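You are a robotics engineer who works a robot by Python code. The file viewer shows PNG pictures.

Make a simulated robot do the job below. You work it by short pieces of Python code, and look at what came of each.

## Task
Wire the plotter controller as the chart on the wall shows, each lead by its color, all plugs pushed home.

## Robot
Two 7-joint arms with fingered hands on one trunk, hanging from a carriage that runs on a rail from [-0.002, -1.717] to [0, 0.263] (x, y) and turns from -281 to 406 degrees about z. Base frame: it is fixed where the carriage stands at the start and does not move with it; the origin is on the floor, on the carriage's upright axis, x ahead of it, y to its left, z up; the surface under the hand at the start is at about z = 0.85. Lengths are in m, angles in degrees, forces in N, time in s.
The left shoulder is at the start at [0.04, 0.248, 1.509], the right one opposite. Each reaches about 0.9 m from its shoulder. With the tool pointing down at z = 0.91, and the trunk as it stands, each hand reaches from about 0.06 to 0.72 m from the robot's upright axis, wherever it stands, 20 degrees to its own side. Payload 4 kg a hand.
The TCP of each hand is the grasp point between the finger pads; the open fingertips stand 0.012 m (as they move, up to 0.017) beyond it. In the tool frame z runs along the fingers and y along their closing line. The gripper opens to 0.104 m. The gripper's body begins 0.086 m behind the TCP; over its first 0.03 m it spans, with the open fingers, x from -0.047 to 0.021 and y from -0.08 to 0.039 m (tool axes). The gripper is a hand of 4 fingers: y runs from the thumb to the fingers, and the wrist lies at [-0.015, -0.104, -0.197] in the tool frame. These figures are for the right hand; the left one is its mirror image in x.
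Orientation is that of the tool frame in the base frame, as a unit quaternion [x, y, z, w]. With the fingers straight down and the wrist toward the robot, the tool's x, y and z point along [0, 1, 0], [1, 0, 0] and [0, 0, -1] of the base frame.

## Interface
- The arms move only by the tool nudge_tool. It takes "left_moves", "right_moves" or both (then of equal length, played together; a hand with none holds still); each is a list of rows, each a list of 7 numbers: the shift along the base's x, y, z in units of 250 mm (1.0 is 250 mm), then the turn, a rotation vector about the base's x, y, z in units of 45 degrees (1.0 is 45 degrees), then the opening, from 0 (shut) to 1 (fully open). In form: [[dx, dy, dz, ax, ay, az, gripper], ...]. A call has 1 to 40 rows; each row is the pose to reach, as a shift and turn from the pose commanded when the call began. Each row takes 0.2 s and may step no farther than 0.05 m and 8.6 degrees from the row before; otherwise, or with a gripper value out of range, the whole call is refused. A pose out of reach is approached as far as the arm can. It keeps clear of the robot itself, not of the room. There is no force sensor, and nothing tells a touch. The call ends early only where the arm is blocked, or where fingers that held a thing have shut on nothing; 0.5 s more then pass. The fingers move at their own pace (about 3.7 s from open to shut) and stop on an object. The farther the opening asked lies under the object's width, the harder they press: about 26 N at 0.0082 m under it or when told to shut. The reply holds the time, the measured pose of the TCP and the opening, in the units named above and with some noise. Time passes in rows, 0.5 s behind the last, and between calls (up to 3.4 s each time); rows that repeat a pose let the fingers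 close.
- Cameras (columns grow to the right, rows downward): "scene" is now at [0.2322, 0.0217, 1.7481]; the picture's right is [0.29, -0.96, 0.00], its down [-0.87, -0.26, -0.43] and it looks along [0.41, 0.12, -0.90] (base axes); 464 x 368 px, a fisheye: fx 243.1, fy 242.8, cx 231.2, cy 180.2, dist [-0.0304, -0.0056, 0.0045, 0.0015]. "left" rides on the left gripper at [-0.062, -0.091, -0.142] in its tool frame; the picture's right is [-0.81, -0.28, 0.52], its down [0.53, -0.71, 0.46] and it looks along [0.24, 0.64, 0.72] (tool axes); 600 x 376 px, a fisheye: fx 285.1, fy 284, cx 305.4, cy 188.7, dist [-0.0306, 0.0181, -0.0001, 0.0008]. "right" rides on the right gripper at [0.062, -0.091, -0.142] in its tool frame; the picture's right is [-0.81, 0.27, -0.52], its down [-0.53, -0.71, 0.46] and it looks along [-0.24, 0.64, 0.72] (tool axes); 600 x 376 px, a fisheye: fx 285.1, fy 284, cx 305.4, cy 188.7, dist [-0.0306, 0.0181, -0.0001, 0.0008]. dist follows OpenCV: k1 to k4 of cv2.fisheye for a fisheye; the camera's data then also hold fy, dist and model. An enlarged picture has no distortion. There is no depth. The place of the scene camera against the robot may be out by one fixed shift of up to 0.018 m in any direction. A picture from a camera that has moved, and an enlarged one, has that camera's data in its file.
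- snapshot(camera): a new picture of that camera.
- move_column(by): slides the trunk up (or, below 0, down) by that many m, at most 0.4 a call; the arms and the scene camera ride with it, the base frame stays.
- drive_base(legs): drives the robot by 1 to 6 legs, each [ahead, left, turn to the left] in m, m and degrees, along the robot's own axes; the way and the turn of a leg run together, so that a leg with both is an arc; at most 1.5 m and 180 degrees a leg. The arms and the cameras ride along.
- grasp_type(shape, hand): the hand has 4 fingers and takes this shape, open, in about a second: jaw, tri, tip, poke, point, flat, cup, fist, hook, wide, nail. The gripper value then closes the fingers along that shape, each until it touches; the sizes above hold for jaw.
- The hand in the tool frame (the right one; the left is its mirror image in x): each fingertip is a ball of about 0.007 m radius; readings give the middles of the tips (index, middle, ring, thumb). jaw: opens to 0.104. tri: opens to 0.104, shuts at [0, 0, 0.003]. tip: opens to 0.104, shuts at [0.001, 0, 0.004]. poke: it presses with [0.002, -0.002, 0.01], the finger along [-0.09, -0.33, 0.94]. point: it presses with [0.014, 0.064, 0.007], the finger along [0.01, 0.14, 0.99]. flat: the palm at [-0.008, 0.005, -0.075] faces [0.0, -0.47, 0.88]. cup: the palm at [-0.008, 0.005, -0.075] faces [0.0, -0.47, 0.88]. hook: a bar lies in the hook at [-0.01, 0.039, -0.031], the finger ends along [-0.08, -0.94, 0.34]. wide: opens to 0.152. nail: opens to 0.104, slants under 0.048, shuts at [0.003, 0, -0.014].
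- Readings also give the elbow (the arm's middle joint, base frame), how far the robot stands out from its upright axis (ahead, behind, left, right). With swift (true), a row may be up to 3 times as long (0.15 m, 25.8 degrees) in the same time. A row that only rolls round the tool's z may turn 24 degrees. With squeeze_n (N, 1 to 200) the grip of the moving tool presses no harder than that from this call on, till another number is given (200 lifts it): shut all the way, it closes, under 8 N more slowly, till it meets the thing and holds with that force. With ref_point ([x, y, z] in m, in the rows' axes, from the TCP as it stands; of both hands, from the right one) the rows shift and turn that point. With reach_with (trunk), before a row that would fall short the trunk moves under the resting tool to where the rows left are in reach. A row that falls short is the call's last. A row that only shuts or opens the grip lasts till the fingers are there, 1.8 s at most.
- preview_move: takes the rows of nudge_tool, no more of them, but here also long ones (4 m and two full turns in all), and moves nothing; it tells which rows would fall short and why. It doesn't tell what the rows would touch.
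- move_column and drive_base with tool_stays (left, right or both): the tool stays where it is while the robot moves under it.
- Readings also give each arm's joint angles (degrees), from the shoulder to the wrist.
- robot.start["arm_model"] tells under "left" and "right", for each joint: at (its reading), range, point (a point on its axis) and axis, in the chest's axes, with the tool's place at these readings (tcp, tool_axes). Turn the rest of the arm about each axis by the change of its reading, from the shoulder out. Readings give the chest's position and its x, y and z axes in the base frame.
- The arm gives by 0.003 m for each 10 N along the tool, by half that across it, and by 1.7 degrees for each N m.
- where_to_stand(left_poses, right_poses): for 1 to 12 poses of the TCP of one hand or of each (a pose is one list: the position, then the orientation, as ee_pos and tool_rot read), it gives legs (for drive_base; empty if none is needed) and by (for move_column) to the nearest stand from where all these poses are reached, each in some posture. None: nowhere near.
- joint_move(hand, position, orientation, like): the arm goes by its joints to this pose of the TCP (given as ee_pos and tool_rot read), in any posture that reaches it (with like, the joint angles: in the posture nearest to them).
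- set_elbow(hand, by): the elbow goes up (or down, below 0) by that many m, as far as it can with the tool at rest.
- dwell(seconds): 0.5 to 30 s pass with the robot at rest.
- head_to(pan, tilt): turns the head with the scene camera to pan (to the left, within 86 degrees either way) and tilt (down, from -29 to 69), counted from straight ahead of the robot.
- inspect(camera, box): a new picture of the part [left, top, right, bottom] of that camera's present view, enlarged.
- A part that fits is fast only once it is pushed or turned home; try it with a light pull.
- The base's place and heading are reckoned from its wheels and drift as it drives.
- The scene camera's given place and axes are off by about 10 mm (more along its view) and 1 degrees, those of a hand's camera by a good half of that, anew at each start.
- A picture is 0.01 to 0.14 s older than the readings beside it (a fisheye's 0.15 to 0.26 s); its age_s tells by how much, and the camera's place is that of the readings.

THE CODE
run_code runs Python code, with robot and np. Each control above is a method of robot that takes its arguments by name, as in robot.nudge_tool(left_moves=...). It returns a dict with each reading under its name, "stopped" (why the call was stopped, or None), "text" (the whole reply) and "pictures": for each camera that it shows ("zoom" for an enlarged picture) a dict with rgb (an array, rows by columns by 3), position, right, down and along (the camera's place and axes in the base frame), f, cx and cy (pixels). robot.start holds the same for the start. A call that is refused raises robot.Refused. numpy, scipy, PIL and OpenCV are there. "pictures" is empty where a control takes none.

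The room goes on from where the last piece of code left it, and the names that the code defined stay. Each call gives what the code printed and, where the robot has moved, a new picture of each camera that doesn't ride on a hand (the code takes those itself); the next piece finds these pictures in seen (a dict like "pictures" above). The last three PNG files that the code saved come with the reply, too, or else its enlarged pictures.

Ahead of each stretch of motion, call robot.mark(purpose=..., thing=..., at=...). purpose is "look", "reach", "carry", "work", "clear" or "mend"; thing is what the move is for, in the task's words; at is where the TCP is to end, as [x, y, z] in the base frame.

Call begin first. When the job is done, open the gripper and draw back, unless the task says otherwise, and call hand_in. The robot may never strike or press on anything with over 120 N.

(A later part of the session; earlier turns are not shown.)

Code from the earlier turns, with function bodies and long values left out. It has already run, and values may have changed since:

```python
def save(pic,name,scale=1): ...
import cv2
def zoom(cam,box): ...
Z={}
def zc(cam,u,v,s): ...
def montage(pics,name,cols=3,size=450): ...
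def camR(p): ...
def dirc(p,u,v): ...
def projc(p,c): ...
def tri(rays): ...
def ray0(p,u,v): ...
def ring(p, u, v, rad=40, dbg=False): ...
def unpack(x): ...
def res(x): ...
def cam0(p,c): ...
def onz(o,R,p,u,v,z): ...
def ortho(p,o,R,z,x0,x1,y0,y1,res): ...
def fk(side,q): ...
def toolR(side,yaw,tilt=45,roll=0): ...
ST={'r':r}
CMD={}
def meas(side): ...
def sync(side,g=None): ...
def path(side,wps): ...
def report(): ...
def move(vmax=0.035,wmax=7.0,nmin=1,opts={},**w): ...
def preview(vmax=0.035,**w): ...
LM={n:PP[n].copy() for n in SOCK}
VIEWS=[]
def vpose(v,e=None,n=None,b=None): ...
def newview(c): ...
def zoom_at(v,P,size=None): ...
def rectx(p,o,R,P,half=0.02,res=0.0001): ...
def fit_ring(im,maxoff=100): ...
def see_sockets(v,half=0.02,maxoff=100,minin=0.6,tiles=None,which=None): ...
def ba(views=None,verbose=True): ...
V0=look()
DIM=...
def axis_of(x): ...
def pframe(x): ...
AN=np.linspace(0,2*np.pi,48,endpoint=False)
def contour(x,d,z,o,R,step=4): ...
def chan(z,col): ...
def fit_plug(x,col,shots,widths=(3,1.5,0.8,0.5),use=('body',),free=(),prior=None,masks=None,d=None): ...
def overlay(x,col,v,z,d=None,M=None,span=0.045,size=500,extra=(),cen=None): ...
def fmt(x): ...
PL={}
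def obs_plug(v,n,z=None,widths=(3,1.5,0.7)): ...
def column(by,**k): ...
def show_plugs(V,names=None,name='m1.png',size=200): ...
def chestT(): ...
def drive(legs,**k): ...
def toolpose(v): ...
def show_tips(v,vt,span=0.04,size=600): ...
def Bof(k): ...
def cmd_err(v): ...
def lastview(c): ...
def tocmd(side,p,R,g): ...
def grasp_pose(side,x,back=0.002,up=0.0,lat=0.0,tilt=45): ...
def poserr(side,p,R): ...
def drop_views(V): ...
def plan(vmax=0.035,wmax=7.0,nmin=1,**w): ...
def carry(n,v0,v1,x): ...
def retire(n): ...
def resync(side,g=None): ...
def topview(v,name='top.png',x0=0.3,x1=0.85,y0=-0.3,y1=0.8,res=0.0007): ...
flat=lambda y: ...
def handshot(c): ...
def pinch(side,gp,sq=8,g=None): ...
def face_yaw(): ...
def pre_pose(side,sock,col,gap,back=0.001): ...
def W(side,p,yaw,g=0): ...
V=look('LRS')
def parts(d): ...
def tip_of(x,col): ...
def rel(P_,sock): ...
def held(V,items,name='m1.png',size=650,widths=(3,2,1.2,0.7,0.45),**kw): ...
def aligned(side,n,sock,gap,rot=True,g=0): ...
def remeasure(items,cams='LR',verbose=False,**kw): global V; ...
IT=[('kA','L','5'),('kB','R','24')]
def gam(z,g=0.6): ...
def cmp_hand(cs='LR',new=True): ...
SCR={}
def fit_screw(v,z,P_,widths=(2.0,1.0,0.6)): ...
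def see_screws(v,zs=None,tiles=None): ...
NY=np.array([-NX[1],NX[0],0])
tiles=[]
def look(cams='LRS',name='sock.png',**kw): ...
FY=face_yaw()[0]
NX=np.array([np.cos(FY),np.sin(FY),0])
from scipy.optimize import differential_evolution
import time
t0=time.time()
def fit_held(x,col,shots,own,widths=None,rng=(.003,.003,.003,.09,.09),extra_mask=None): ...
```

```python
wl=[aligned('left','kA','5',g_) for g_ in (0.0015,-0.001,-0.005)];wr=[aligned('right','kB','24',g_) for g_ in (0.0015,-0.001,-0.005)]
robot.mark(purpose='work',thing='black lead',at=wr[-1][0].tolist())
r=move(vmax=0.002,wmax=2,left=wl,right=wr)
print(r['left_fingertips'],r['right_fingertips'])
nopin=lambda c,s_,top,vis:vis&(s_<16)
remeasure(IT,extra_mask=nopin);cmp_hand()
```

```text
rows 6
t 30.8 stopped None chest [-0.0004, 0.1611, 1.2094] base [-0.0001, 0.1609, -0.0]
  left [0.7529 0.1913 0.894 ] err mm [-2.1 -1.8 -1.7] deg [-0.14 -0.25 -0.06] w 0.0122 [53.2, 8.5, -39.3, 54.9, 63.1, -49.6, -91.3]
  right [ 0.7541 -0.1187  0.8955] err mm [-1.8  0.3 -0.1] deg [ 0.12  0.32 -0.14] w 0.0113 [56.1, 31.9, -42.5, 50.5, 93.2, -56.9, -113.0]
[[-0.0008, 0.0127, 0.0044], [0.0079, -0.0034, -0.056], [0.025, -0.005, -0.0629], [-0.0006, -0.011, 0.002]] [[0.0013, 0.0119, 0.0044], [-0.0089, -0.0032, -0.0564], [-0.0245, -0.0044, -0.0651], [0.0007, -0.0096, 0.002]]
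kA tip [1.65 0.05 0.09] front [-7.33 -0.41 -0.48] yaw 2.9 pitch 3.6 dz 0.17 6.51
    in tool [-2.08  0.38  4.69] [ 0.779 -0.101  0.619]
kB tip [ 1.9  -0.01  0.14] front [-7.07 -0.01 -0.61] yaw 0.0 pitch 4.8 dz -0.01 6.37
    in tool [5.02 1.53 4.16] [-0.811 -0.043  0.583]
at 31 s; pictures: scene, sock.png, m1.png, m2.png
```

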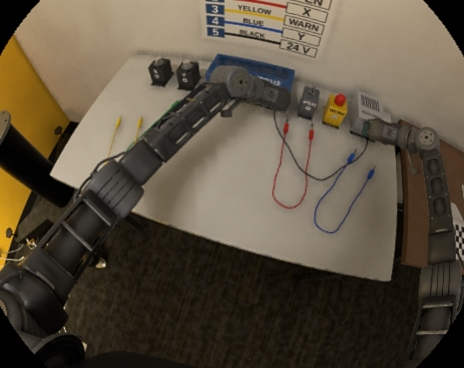

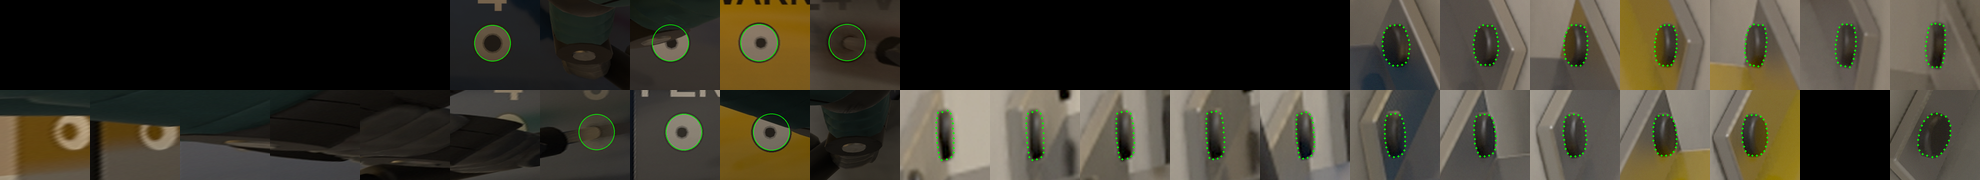

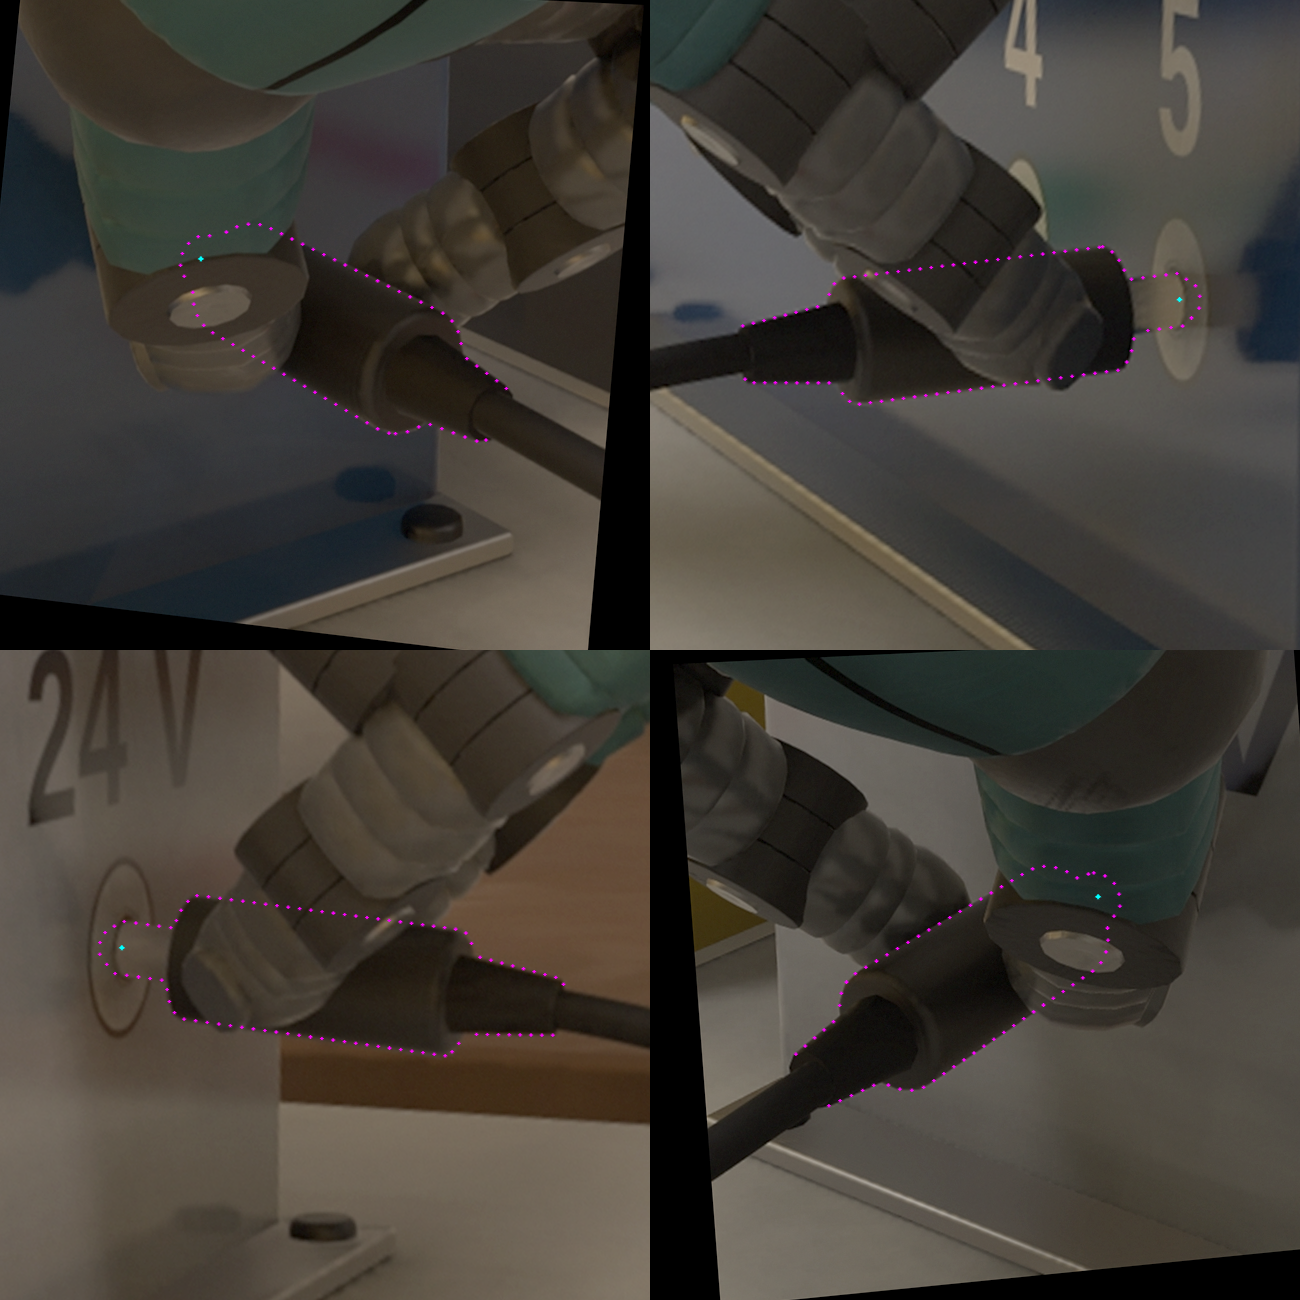

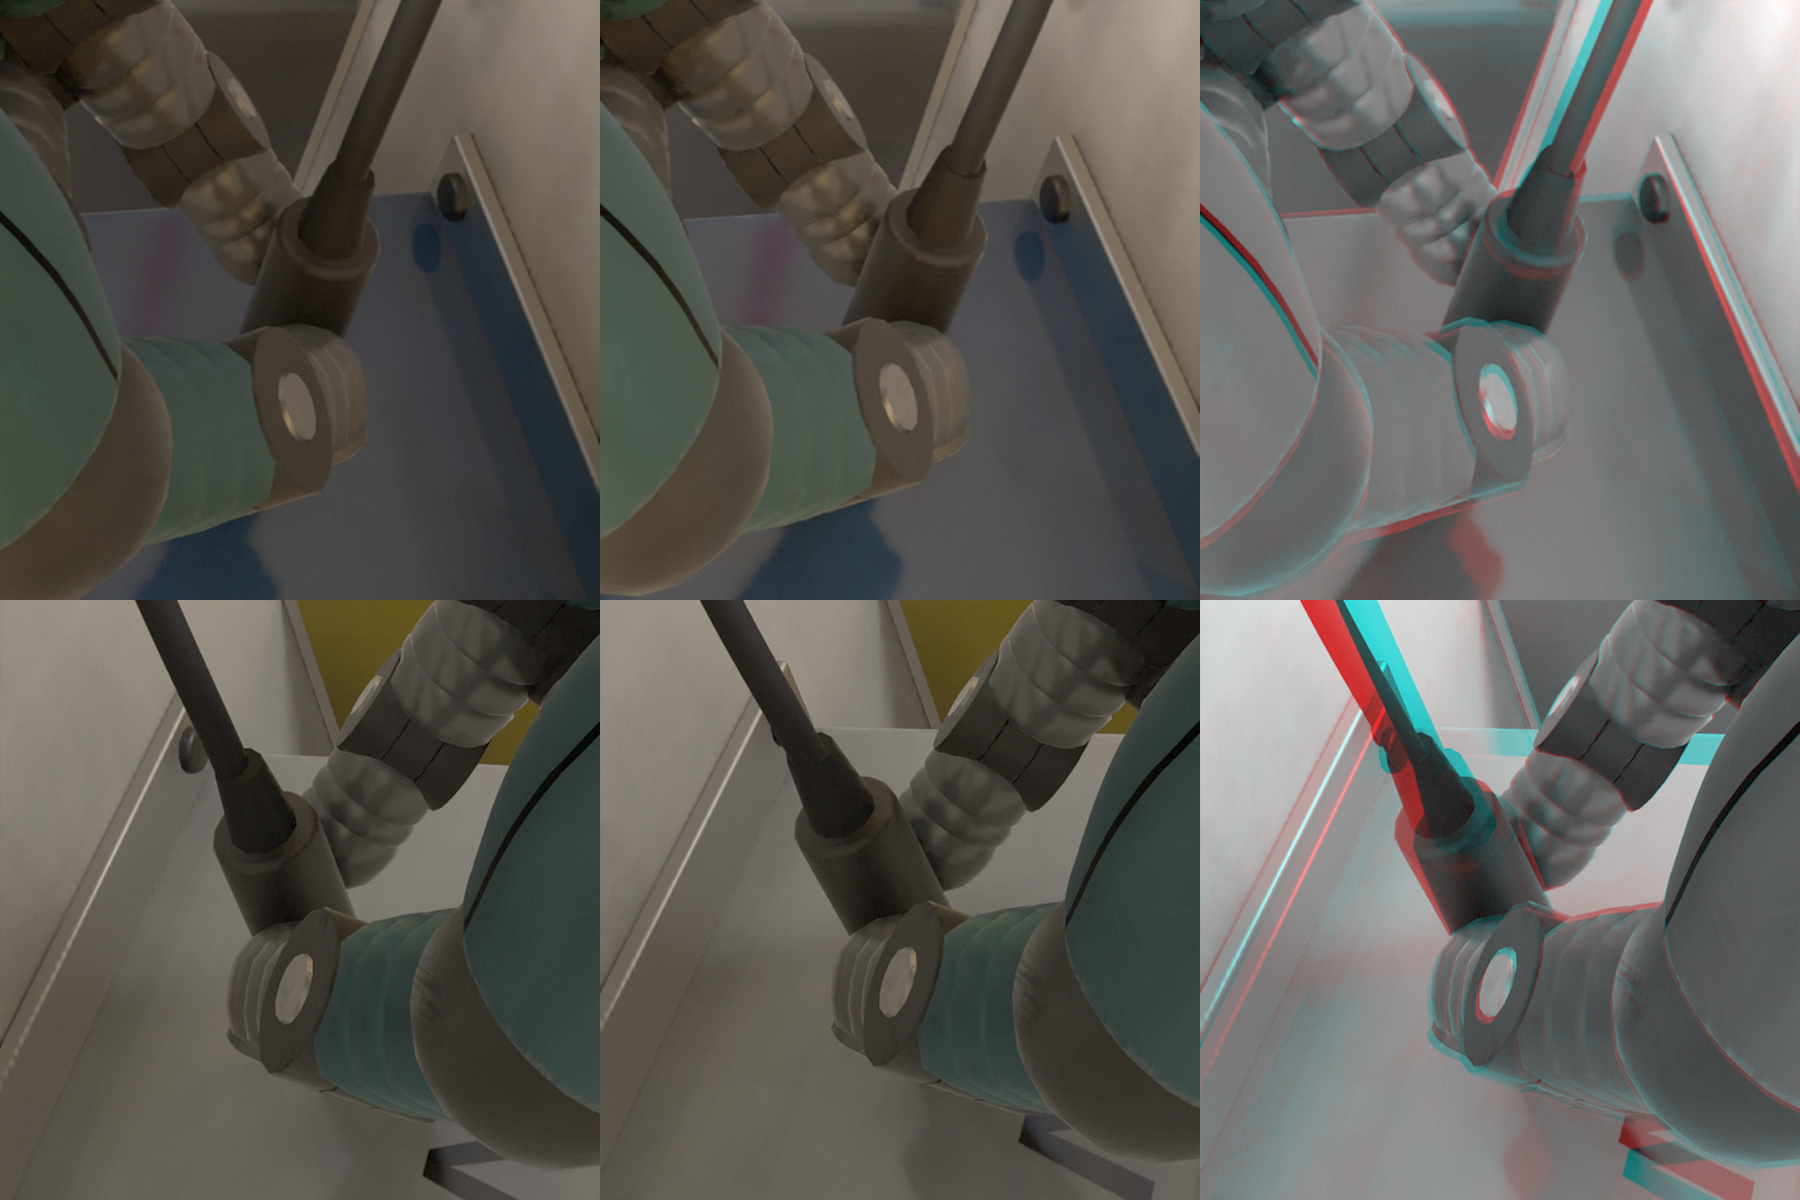

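```python
for c in 'LR':
    for v in [v for v in VIEWS if v['c']==c][-2:]:
        e=cmd_err(v);print(c,v['t'],np.round(e[0]*1e3,1),np.round(np.degrees(e[1]),2))
def shifted(side,dx=0,dy=0,dz=0,g=0): return (CMD[side][0]+(NX*dx+np.array([-NX[1],NX[0],0])*dy+[0,0,dz])*1e-3,CMD[side][1],g)
r=move(vmax=0.002,nmin=2,left=[shifted('left',0,1.1,1.5)],right=[shifted('right',0,0,2.0)])
def status(items):
    print(ST['r']['left_fingertips'][::3],ST['r']['right_fingertips'][::3])
    remeasure(items,extra_mask=nopin,size=520)
    for c in 'LR': e=cmd_err(V[c]);print(c,np.round(e[0]*1e3,1),np.round(np.degrees(e[1]),2))
status(IT)
```

```text
L 29.1 [ 0.  -0.3 -0.9] [ 0.02 -0.15  0.05]
L 30.8 [-2.6 -1.  -1.8] [-0.11 -0.17 -0.03]
R 29.1 [-0.2  0.8  0.9] [-0.15  0.11 -0.04]
R 30.8 [-1.4  0.3 -0.5] [ 0.13  0.25 -0.04]
rows 2
t 32.3 stopped None chest [-0.0004, 0.161, 1.2095] base [-0.0001, 0.1609, -0.0]
  left [0.7539 0.1927 0.8959] err mm [-1.1 -1.5 -1.3] deg [-0.13 -0.04 -0.06] w 0.0106 [53.4, 8.6, -39.2, 54.9, 63.2, -49.9, -91.2]
  right [ 0.7543 -0.1196  0.8982] err mm [-1.6 -0.6  0.6] deg [ 0.12  0.32 -0.14] w 0.0112 [56.3, 31.9, -42.4, 50.6, 93.1, -57.1, -112.7]
[[-0.0012, 0.0112, 0.0036], [-0.0015, -0.0102, 0.0018]] [[0.0013, 0.0119, 0.0044], [0.0007, -0.0096, 0.002]]
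kA tip [1.97 0.19 0.13] front [-7.03  0.    0.33] yaw 1.2 pitch -1.2 dz 0.13 6.68
    in tool [-2.42  0.09  4.68] [ 0.726 -0.073  0.684]
kB tip [ 2.   -0.2   0.16] front [-7.   -0.12  0.34] yaw -0.5 pitch -1.1 dz 0.30 6.7
    in tool [5.52 1.2  4.36] [-0.747 -0.051  0.663]
L [-2.  -1.5 -1.1] [-0.13 -0.1  -0.06]
R [-0.9  0.7  0.3] [ 0.11  0.23 -0.02]
at 32 s; pictures: scene, sock.png, m1.png
```

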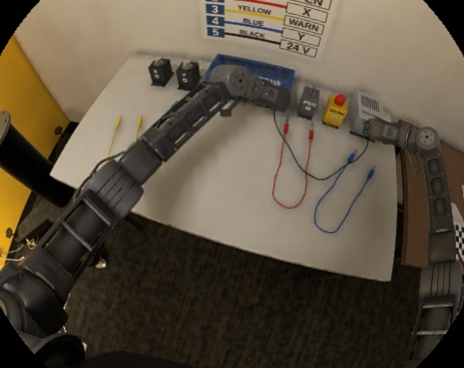

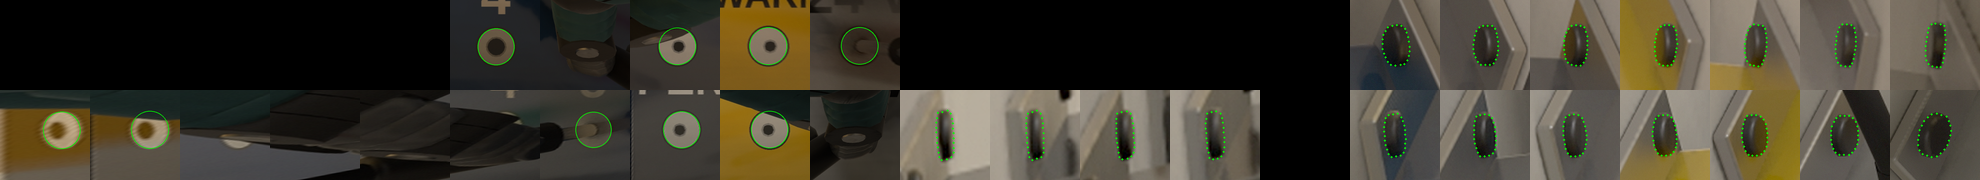

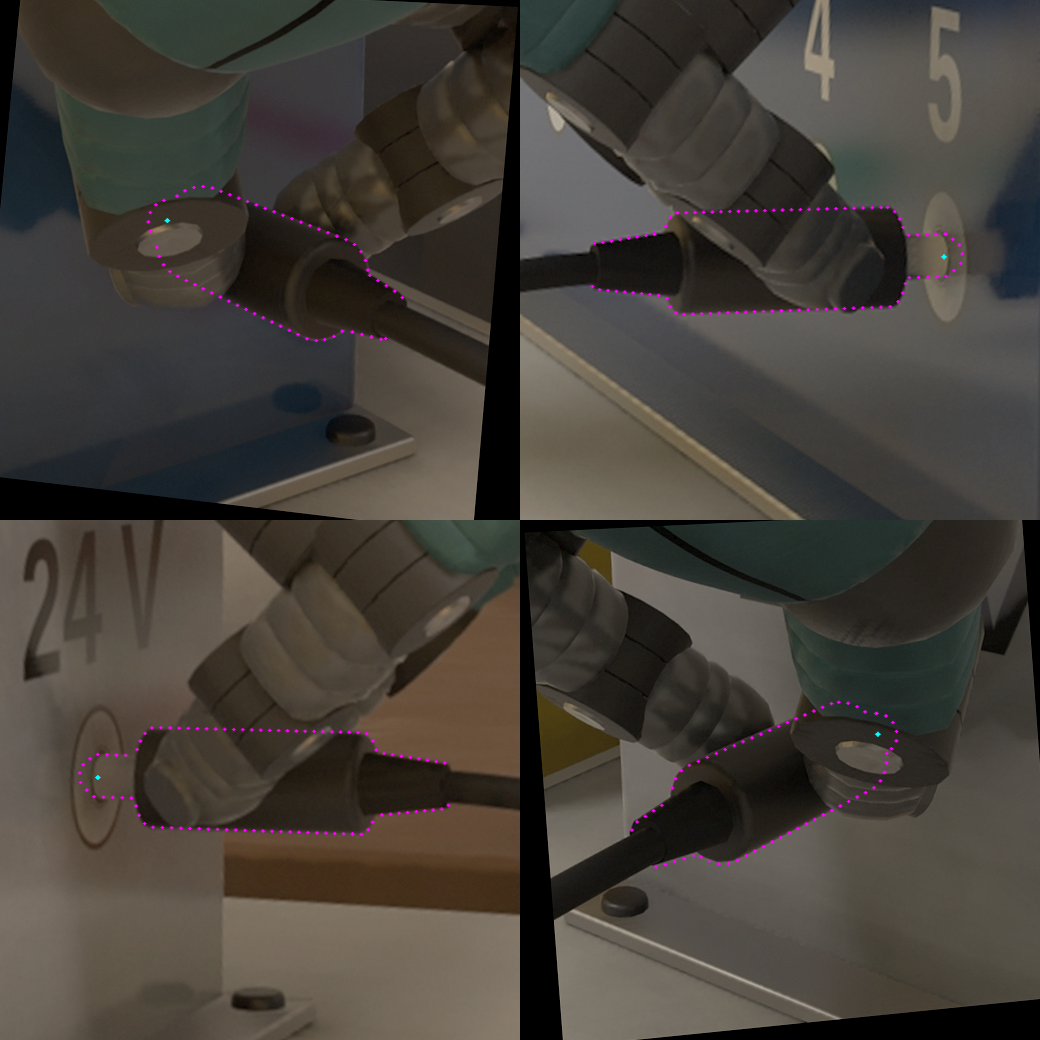

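```python
r=move(vmax=0.0015,nmin=4,left=[shifted('left',4,0.2,0)],opts=dict(squeeze_n=16))
status(IT)
```

```text
rows 4
t 34.1 stopped stopped in row 4 (left hand): the held thing left the tool; the commanded pose is now the measured one chest [-0.0, 0.1611, 1.2094] base [-0.0001, 0.1609, -0.0]
  left [0.7568 0.1934 0.8973] err mm [-2.2 -1.   0.1] deg [-0.13 -0.15 -0.06] w 0.0 [54.0, 8.0, -39.0, 53.2, 63.7, -49.6, -92.4]
  right [ 0.7548 -0.1172  0.8985] err mm [-1.1  1.8  0.9] deg [0.19 0.22 0.01] w 0.0102 [56.4, 31.9, -42.4, 50.6, 93.1, -57.1, -112.7]
time_s: 34.1
left_ee_pos: [0.7568, 0.1934, 0.8973]
left_tool_rot: [0.933, -0.026, 0.359, 0.01]
left_grip_width: 0.0
left_shape: tip
left_fingertips: [[-0.0029, -0.0011, 0.001], [0.0087, -0.0032, -0.0513], [0.0252, -0.0067, -0.0596], [0.0069, 0.0013, 0.0]]
left_joint angles: [54.0, 8.0, -39.0, 53.2, 63.7, -49.6, -92.4]
left_elbow: [0.3176, 0.4352, 1.0386]
right_ee_pos: [0.7548, -0.1172, 0.8985]
right_tool_rot: [-0.019, 0.938, 0.005, 0.346]
right_grip_width: 0.0102
right_shape: tip
right_fingertips: [[0.0016, 0.0111, 0.0041], [-0.0083, -0.0015, -0.0586], [-0.0249, -0.004, -0.0661], [0.0009, -0.0093, 0.002]]
right_joint angles: [56.4, 31.9, -42.4, 50.6, 93.1, -57.1, -112.7]
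right_elbow: [0.2931, -0.2429, 1.0688]
left joints allow a turn about the tool's z of: [40.0, -70.0]
trunk travel left (down, up): [-0.331, 0.432]
robot x, y, heading: [-0.0001, 0.1609, -0.0]
stands out: [0.777, 0.094, 0.354, 0.481]
chest position: [-0.0, 0.1611, 1.2094]
chest axes: [[1.0, 0.0001, -0.0004], [-0.0001, 1.0, 0.0001], [0.0004, -0.0001, 1.0]]
head pan, tilt: [16.7, 64.6]
stopped in row 4 (left hand): the held thing left the tool; the commanded pose is now the measured one
[[-0.0029, -0.0011, 0.001], [0.0069, 0.0013, 0.0]] [[0.0016, 0.0111, 0.0041], [0.0009, -0.0093, 0.002]]
kA tip [9.42 3.28 0.62] front [0.49 2.6  1.54] yaw 4.4 pitch -5.9 dz -0.47 2.55
    in tool [ 1.27 -1.12  4.79] [ 0.663 -0.126  0.738]
kB tip [ 2.32 -0.12  0.23] front [-6.67  0.15  0.53] yaw -1.7 pitch -1.9 dz 0.12 6.7
    in tool [6.35 1.45 4.07] [-0.735 -0.073  0.674]
L [-1.1 -1.  -1.2] [-0.11 -0.17 -0.03]
R [0.4 1.  1. ] [0.13 0.13 0.02]
at 34 s; pictures: scene, sock.png, m1.png
```

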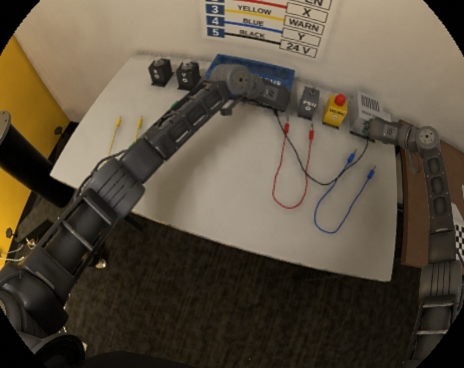

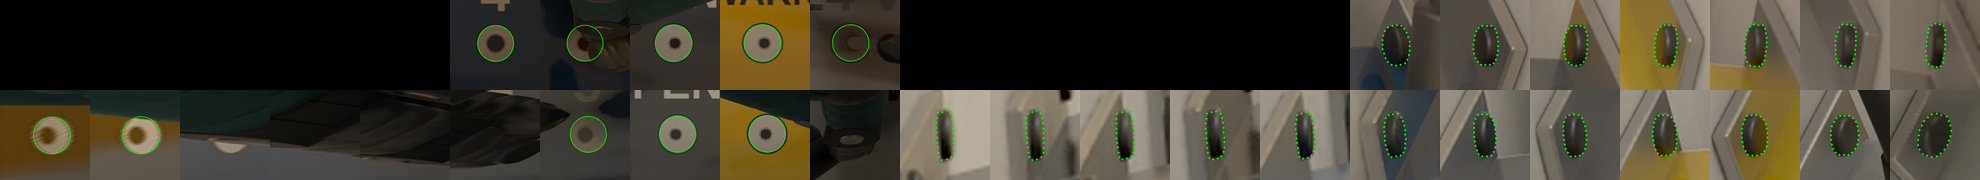

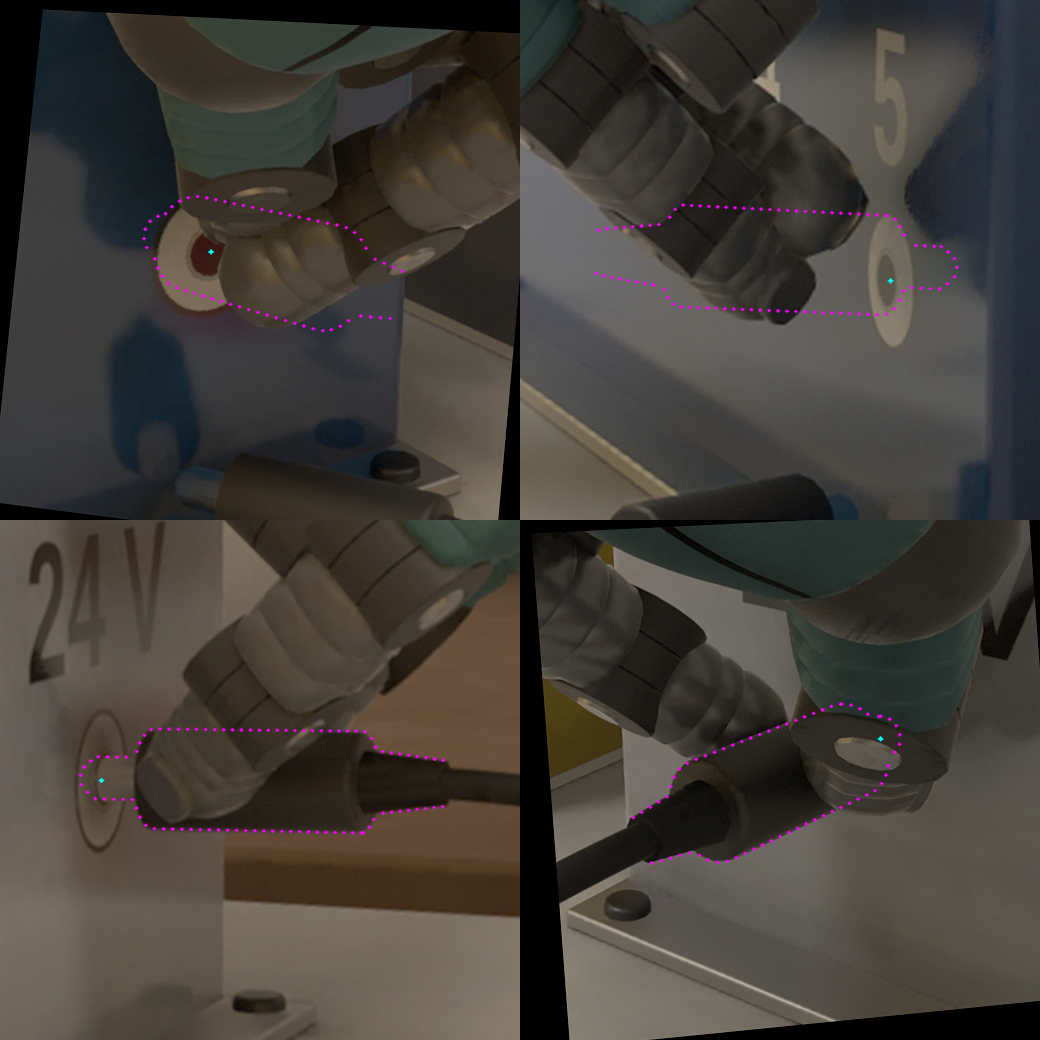

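```python
resync('left');
p_,R_=CMD['right'][:2];resync('right')
robot.mark(purpose='mend',thing='black lead',at=[0.72,0.19,0.90])
r=move(vmax=0.015,nmin=3,left=[tocmd('left',np.array([0.715,0.188,0.905]),toolR('left',5),0.24)],right=[shifted('right',0,0,-1,0.19)],opts=dict(squeeze_n=8))
print(r['left_fingertips'],r['right_fingertips'])
V=look('LRS',minin=0.45,maxoff=60);ba(verbose=False)
PL['kA']=np.r_[0.74,0.188,0.8566,0.1,0]
show_plugs({c:V[c] for c in 'LR'},['kA','kB'],size=600)
topview(V['S'])
```

```text
rows 3
t 36.0 stopped None chest [0.0002, 0.1605, 1.2098] base [-0.0001, 0.1609, -0.0]
  left [0.7149 0.1869 0.9057] err mm [ 0.3 -0.1 -0.2] deg [-0.1   0.01 -0.26] w 0.0261 [45.1, 13.6, -41.6, 74.9, 45.2, -48.0, -67.8]
  right [ 0.7549 -0.1194  0.8978] err mm [-0.7 -1.6  0.1] deg [ 0.06 -0.04  0.  ] w 0.0182 [56.1, 32.0, -42.4, 50.9, 93.1, -56.9, -112.7]
[[0.0002, 0.0206, 0.0048], [0.0089, -0.004, -0.0468], [0.0252, -0.007, -0.0559], [0.0017, -0.0209, 0.0032]] [[0.0001, 0.0164, 0.0042], [-0.0086, -0.0041, -0.0474], [-0.0252, -0.0068, -0.0562], [-0.0008, -0.0175, 0.0026]]
at 36 s; pictures: scene, sock.png, m1.png, top.png
```

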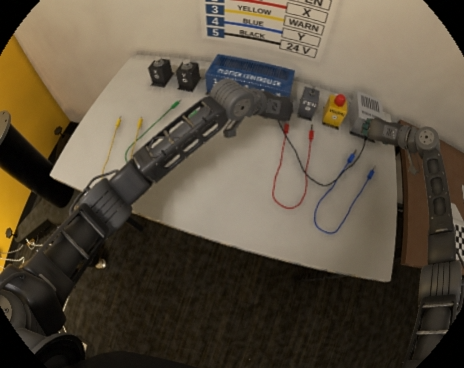

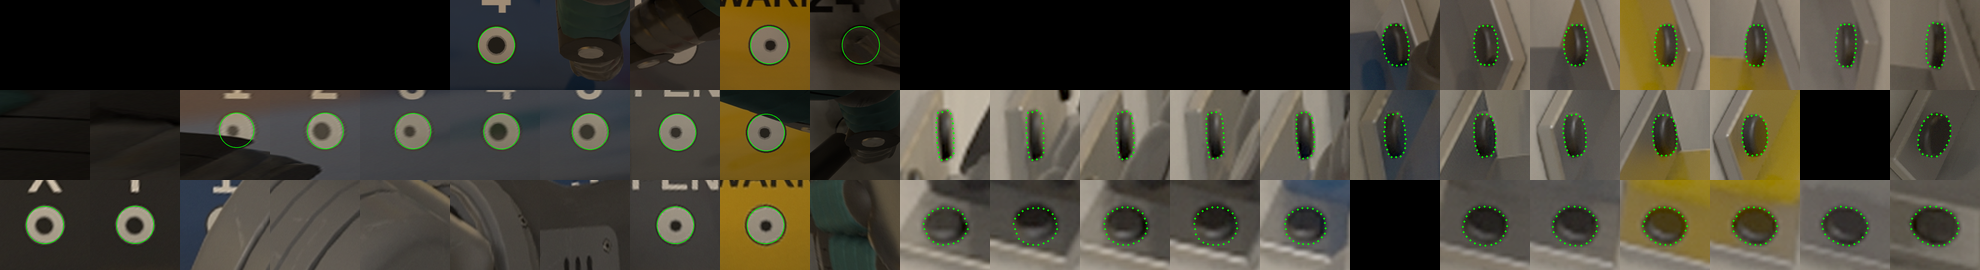

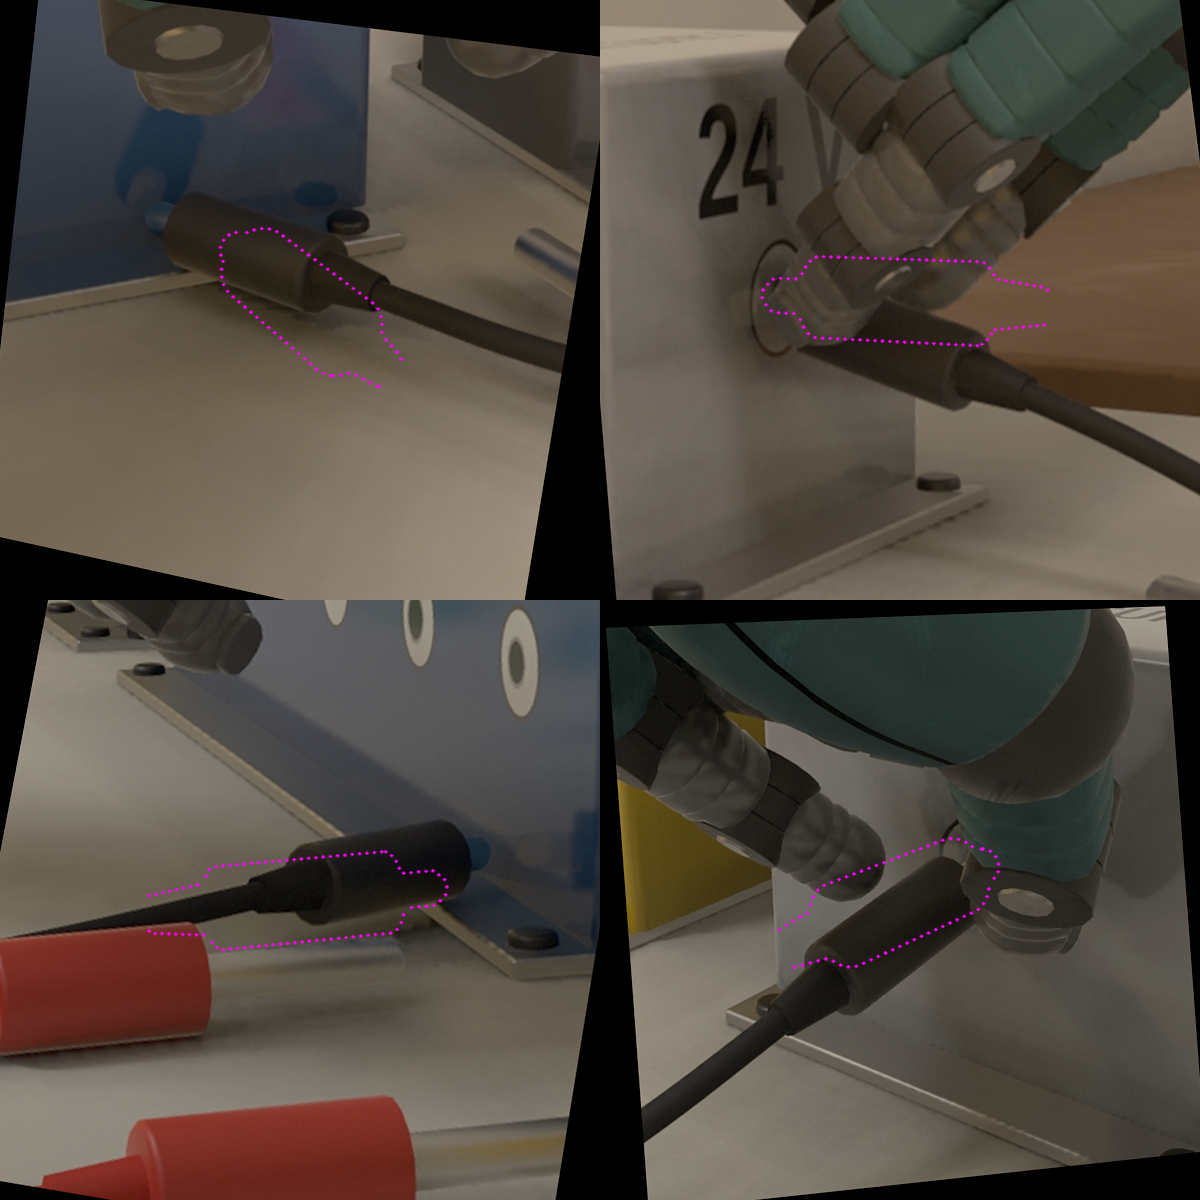

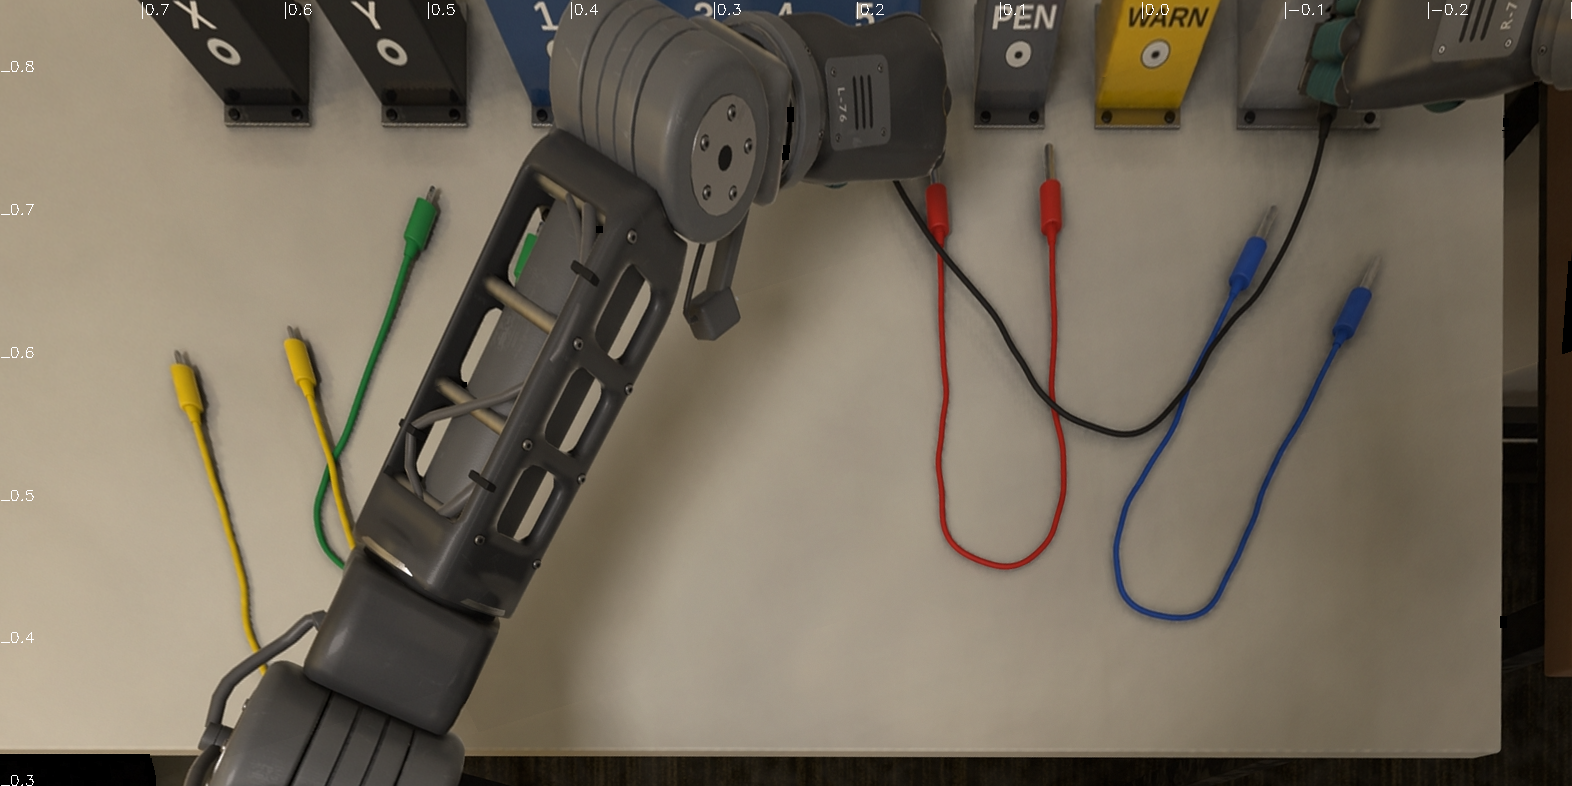

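```python
V['L']['obs'].pop('24',None);ba(verbose=False)
a=np.radians(20);PL['kB']=np.r_[LM['24']+np.array([-0.0215*np.cos(a),0,-0.0215*np.sin(a)]),0,a]
PL['kA']=np.r_[0.753,0.195,0.859,np.radians(28),0.03]
tiles=[]
for n in ('kA','kB'):
    shots=[(V[c],zoom_at(V[c],PL[n][:3],max(44,0.07*285/np.linalg.norm(PL[n][:3]-V[c]['o'])))) for c in 'LR']
    for rng in ((.005,.005,.004,.2,.15),(.002,.002,.002,.06,.06)):
        PL[n],dz,sc=fit_held(PL[n],'k',shots,None,rng=rng,extra_mask=(lambda c,s_,top,vis:s_<8) if n=='kB' else None)
    print(n,fmt(PL[n]),dz,sc,rel(tip_of(PL[n],'k'),'24' if n=='kB' else '5'))
    tiles+=[overlay(PL[n],'k',v,z,span=0.035,size=520) for v,z in shots]
montage(tiles,'m1.png',2,520)
```

```text
kA [0.7525 0.1902 0.8597] yaw 26.6 pitch -0.9 dz -0.10 5.264314858876999 [ -2.69   7.14 -30.79]
kB [ 0.7545 -0.1144  0.8851] yaw -5.9 pitch 13.4 dz -0.03 6.644616374698715 [ 1.99 -0.07  0.25]
at 36 s; pictures: m1.png
```

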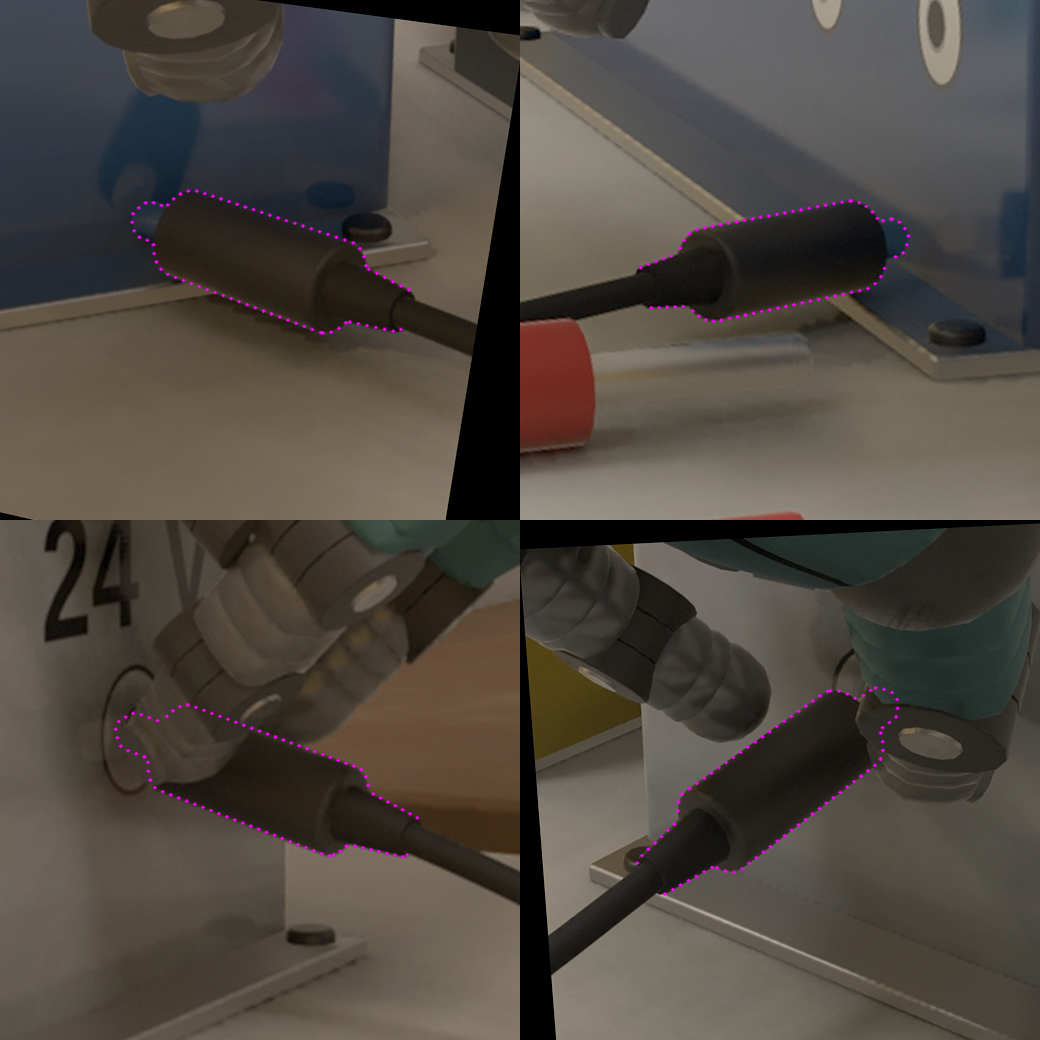

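```python
PINCH={'left':np.array([-0.0003,0.0003,0.0034]),'right':np.array([0.0006,0.0003,0.0034])}
def neck_pose(side,x,back=0.0197,up=0.0,yaw=None,tilt=45,roll=0,lat=0):
    R=toolR(side,np.degrees(x[3]) if yaw is None else yaw,tilt,roll)
    return x[:3]-back*axis_of(x)+[0,0,up]+lat*pframe(x)[1]-R.apply(PINCH[side]),R
gl=neck_pose('left',PL['kA']);gr=neck_pose('right',PL['kB'],yaw=-4)
robot.mark(purpose='mend',thing='black lead',at=gr[0].tolist())
r=move(vmax=0.012,left=[tocmd('left',*neck_pose('left',PL['kA'],up=0.018,back=0.023),0.2),tocmd('left',*gl,0.19)],
       right=[tocmd('right',*neck_pose('right',PL['kB'],yaw=-3,up=0.007,back=0.016),0.19),tocmd('right',*gr,0.19)])
V=look('LR',minin=0.55,maxoff=60);ba(verbose=False)
poserr('left',*gl);poserr('right',*gr)
show_plugs(V,['kA','kB'],size=600)
```

```text
rows 7
t 37.6 stopped None chest [0.0004, 0.1606, 1.2099] base [-0.0001, 0.1609, -0.0]
  left [0.7332 0.1799 0.864 ] err mm [0.5 0.2 0.2] deg [ 0.02 -0.29 -0.17] w 0.0199 [42.4, 3.4, -40.6, 67.1, 10.5, -45.6, -37.4]
  right [ 0.7321 -0.114   0.8839] err mm [-0.4 -1.2 -0.5] deg [0.19 0.1  0.4 ] w 0.0182 [46.6, 38.4, -42.1, 67.4, 88.0, -45.1, -102.0]
left actual - wanted mm [ 0.4 -0.1  2.3] deg [-0.05 -0.34 -0.01]
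right actual - wanted mm [-1.   0.2  1.2] deg [0.2  0.13 0.32]
at 38 s; pictures: scene, sock.png, m1.png
```

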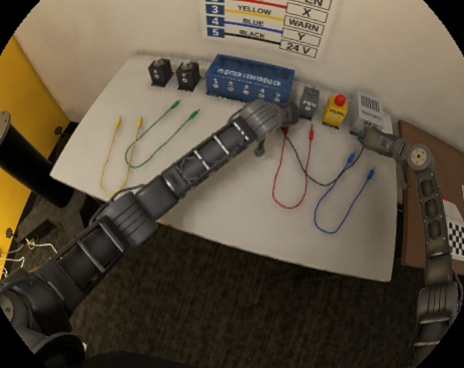

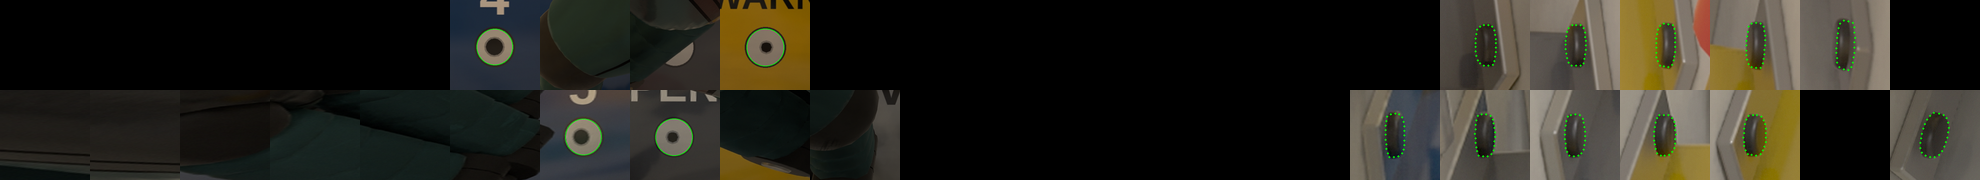

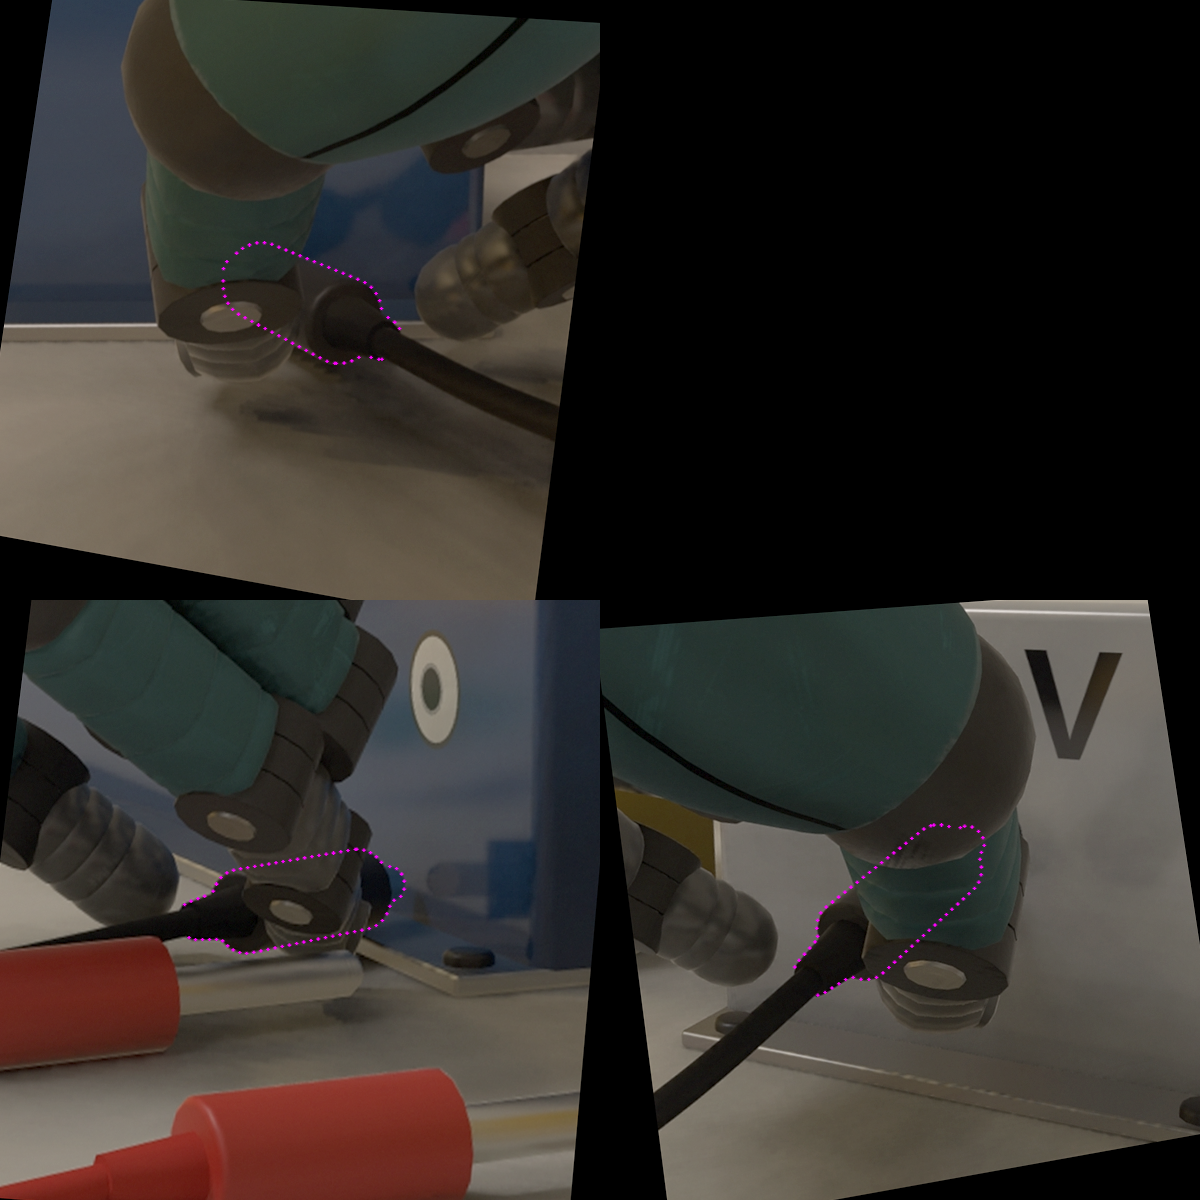

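```python
def pinch2(sq=7,**gp):
    T={s_:tocmd(s_,*gp[s_],CMD[s_][2]-0.035) for s_ in gp}
    rows=plan(nmin=2,**{s_:[T[s_]] for s_ in T})
    for k in rows: rows[k].append(rows[k][-1][:6]+[0.0])
    r=robot.nudge_tool(**rows,squeeze_n=sq);ST['r']=r
    for s_ in T: CMD[s_]=[T[s_][0],T[s_][1],0.0]
    report()
    for s_ in T: print(r[s_+'_fingertips'])
    return r
gl=neck_pose('left',PL['kA'],back=0.019);gr=neck_pose('right',PL['kB'],back=0.019,yaw=-4)
r=pinch2(left=gl,right=gr)
V=look('LR',minin=0.55,maxoff=60,name=None);ba(verbose=False)
poserr('left',*gl);poserr('right',*gr)
show_plugs(V,['kA','kB'],size=600)
montage([gam(handshot(c)) for c in 'LR'],'m2.png',2,600)
```

```text
t 39.6 stopped None chest [0.0002, 0.1605, 1.2099] base [-0.0001, 0.1609, -0.0]
  left [0.7327 0.1803 0.8632] err mm [-0.2  0.2  1.7] deg [-0.23 -0.04 -0.33] w 0.0001 [42.5, 3.3, -40.6, 66.7, 11.0, -45.6, -37.6]
  right [ 0.7334 -0.1146  0.8822] err mm [-0.8 -1.6 -1.1] deg [0.03 0.09 0.08] w 0.0022 [46.9, 38.1, -42.5, 67.1, 87.1, -44.6, -101.3]
[[-0.002, 0.0066, 0.0048], [0.0097, -0.0037, -0.0525], [0.0251, -0.007, -0.0603], [0.0011, -0.0096, 0.0026]]
[[0.0003, 0.007, 0.0043], [-0.0078, -0.0039, -0.0509], [-0.0247, -0.0071, -0.0602], [0.0012, -0.0105, 0.0028]]
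left actual - wanted mm [ 0.1 -0.2 -1.2] deg [-0.18  0.05 -0.08]
right actual - wanted mm [ 0.9  0.3 -1.1] deg [-0.27  0.02 -0.22]
at 40 s; pictures: scene, m1.png, m2.png
```

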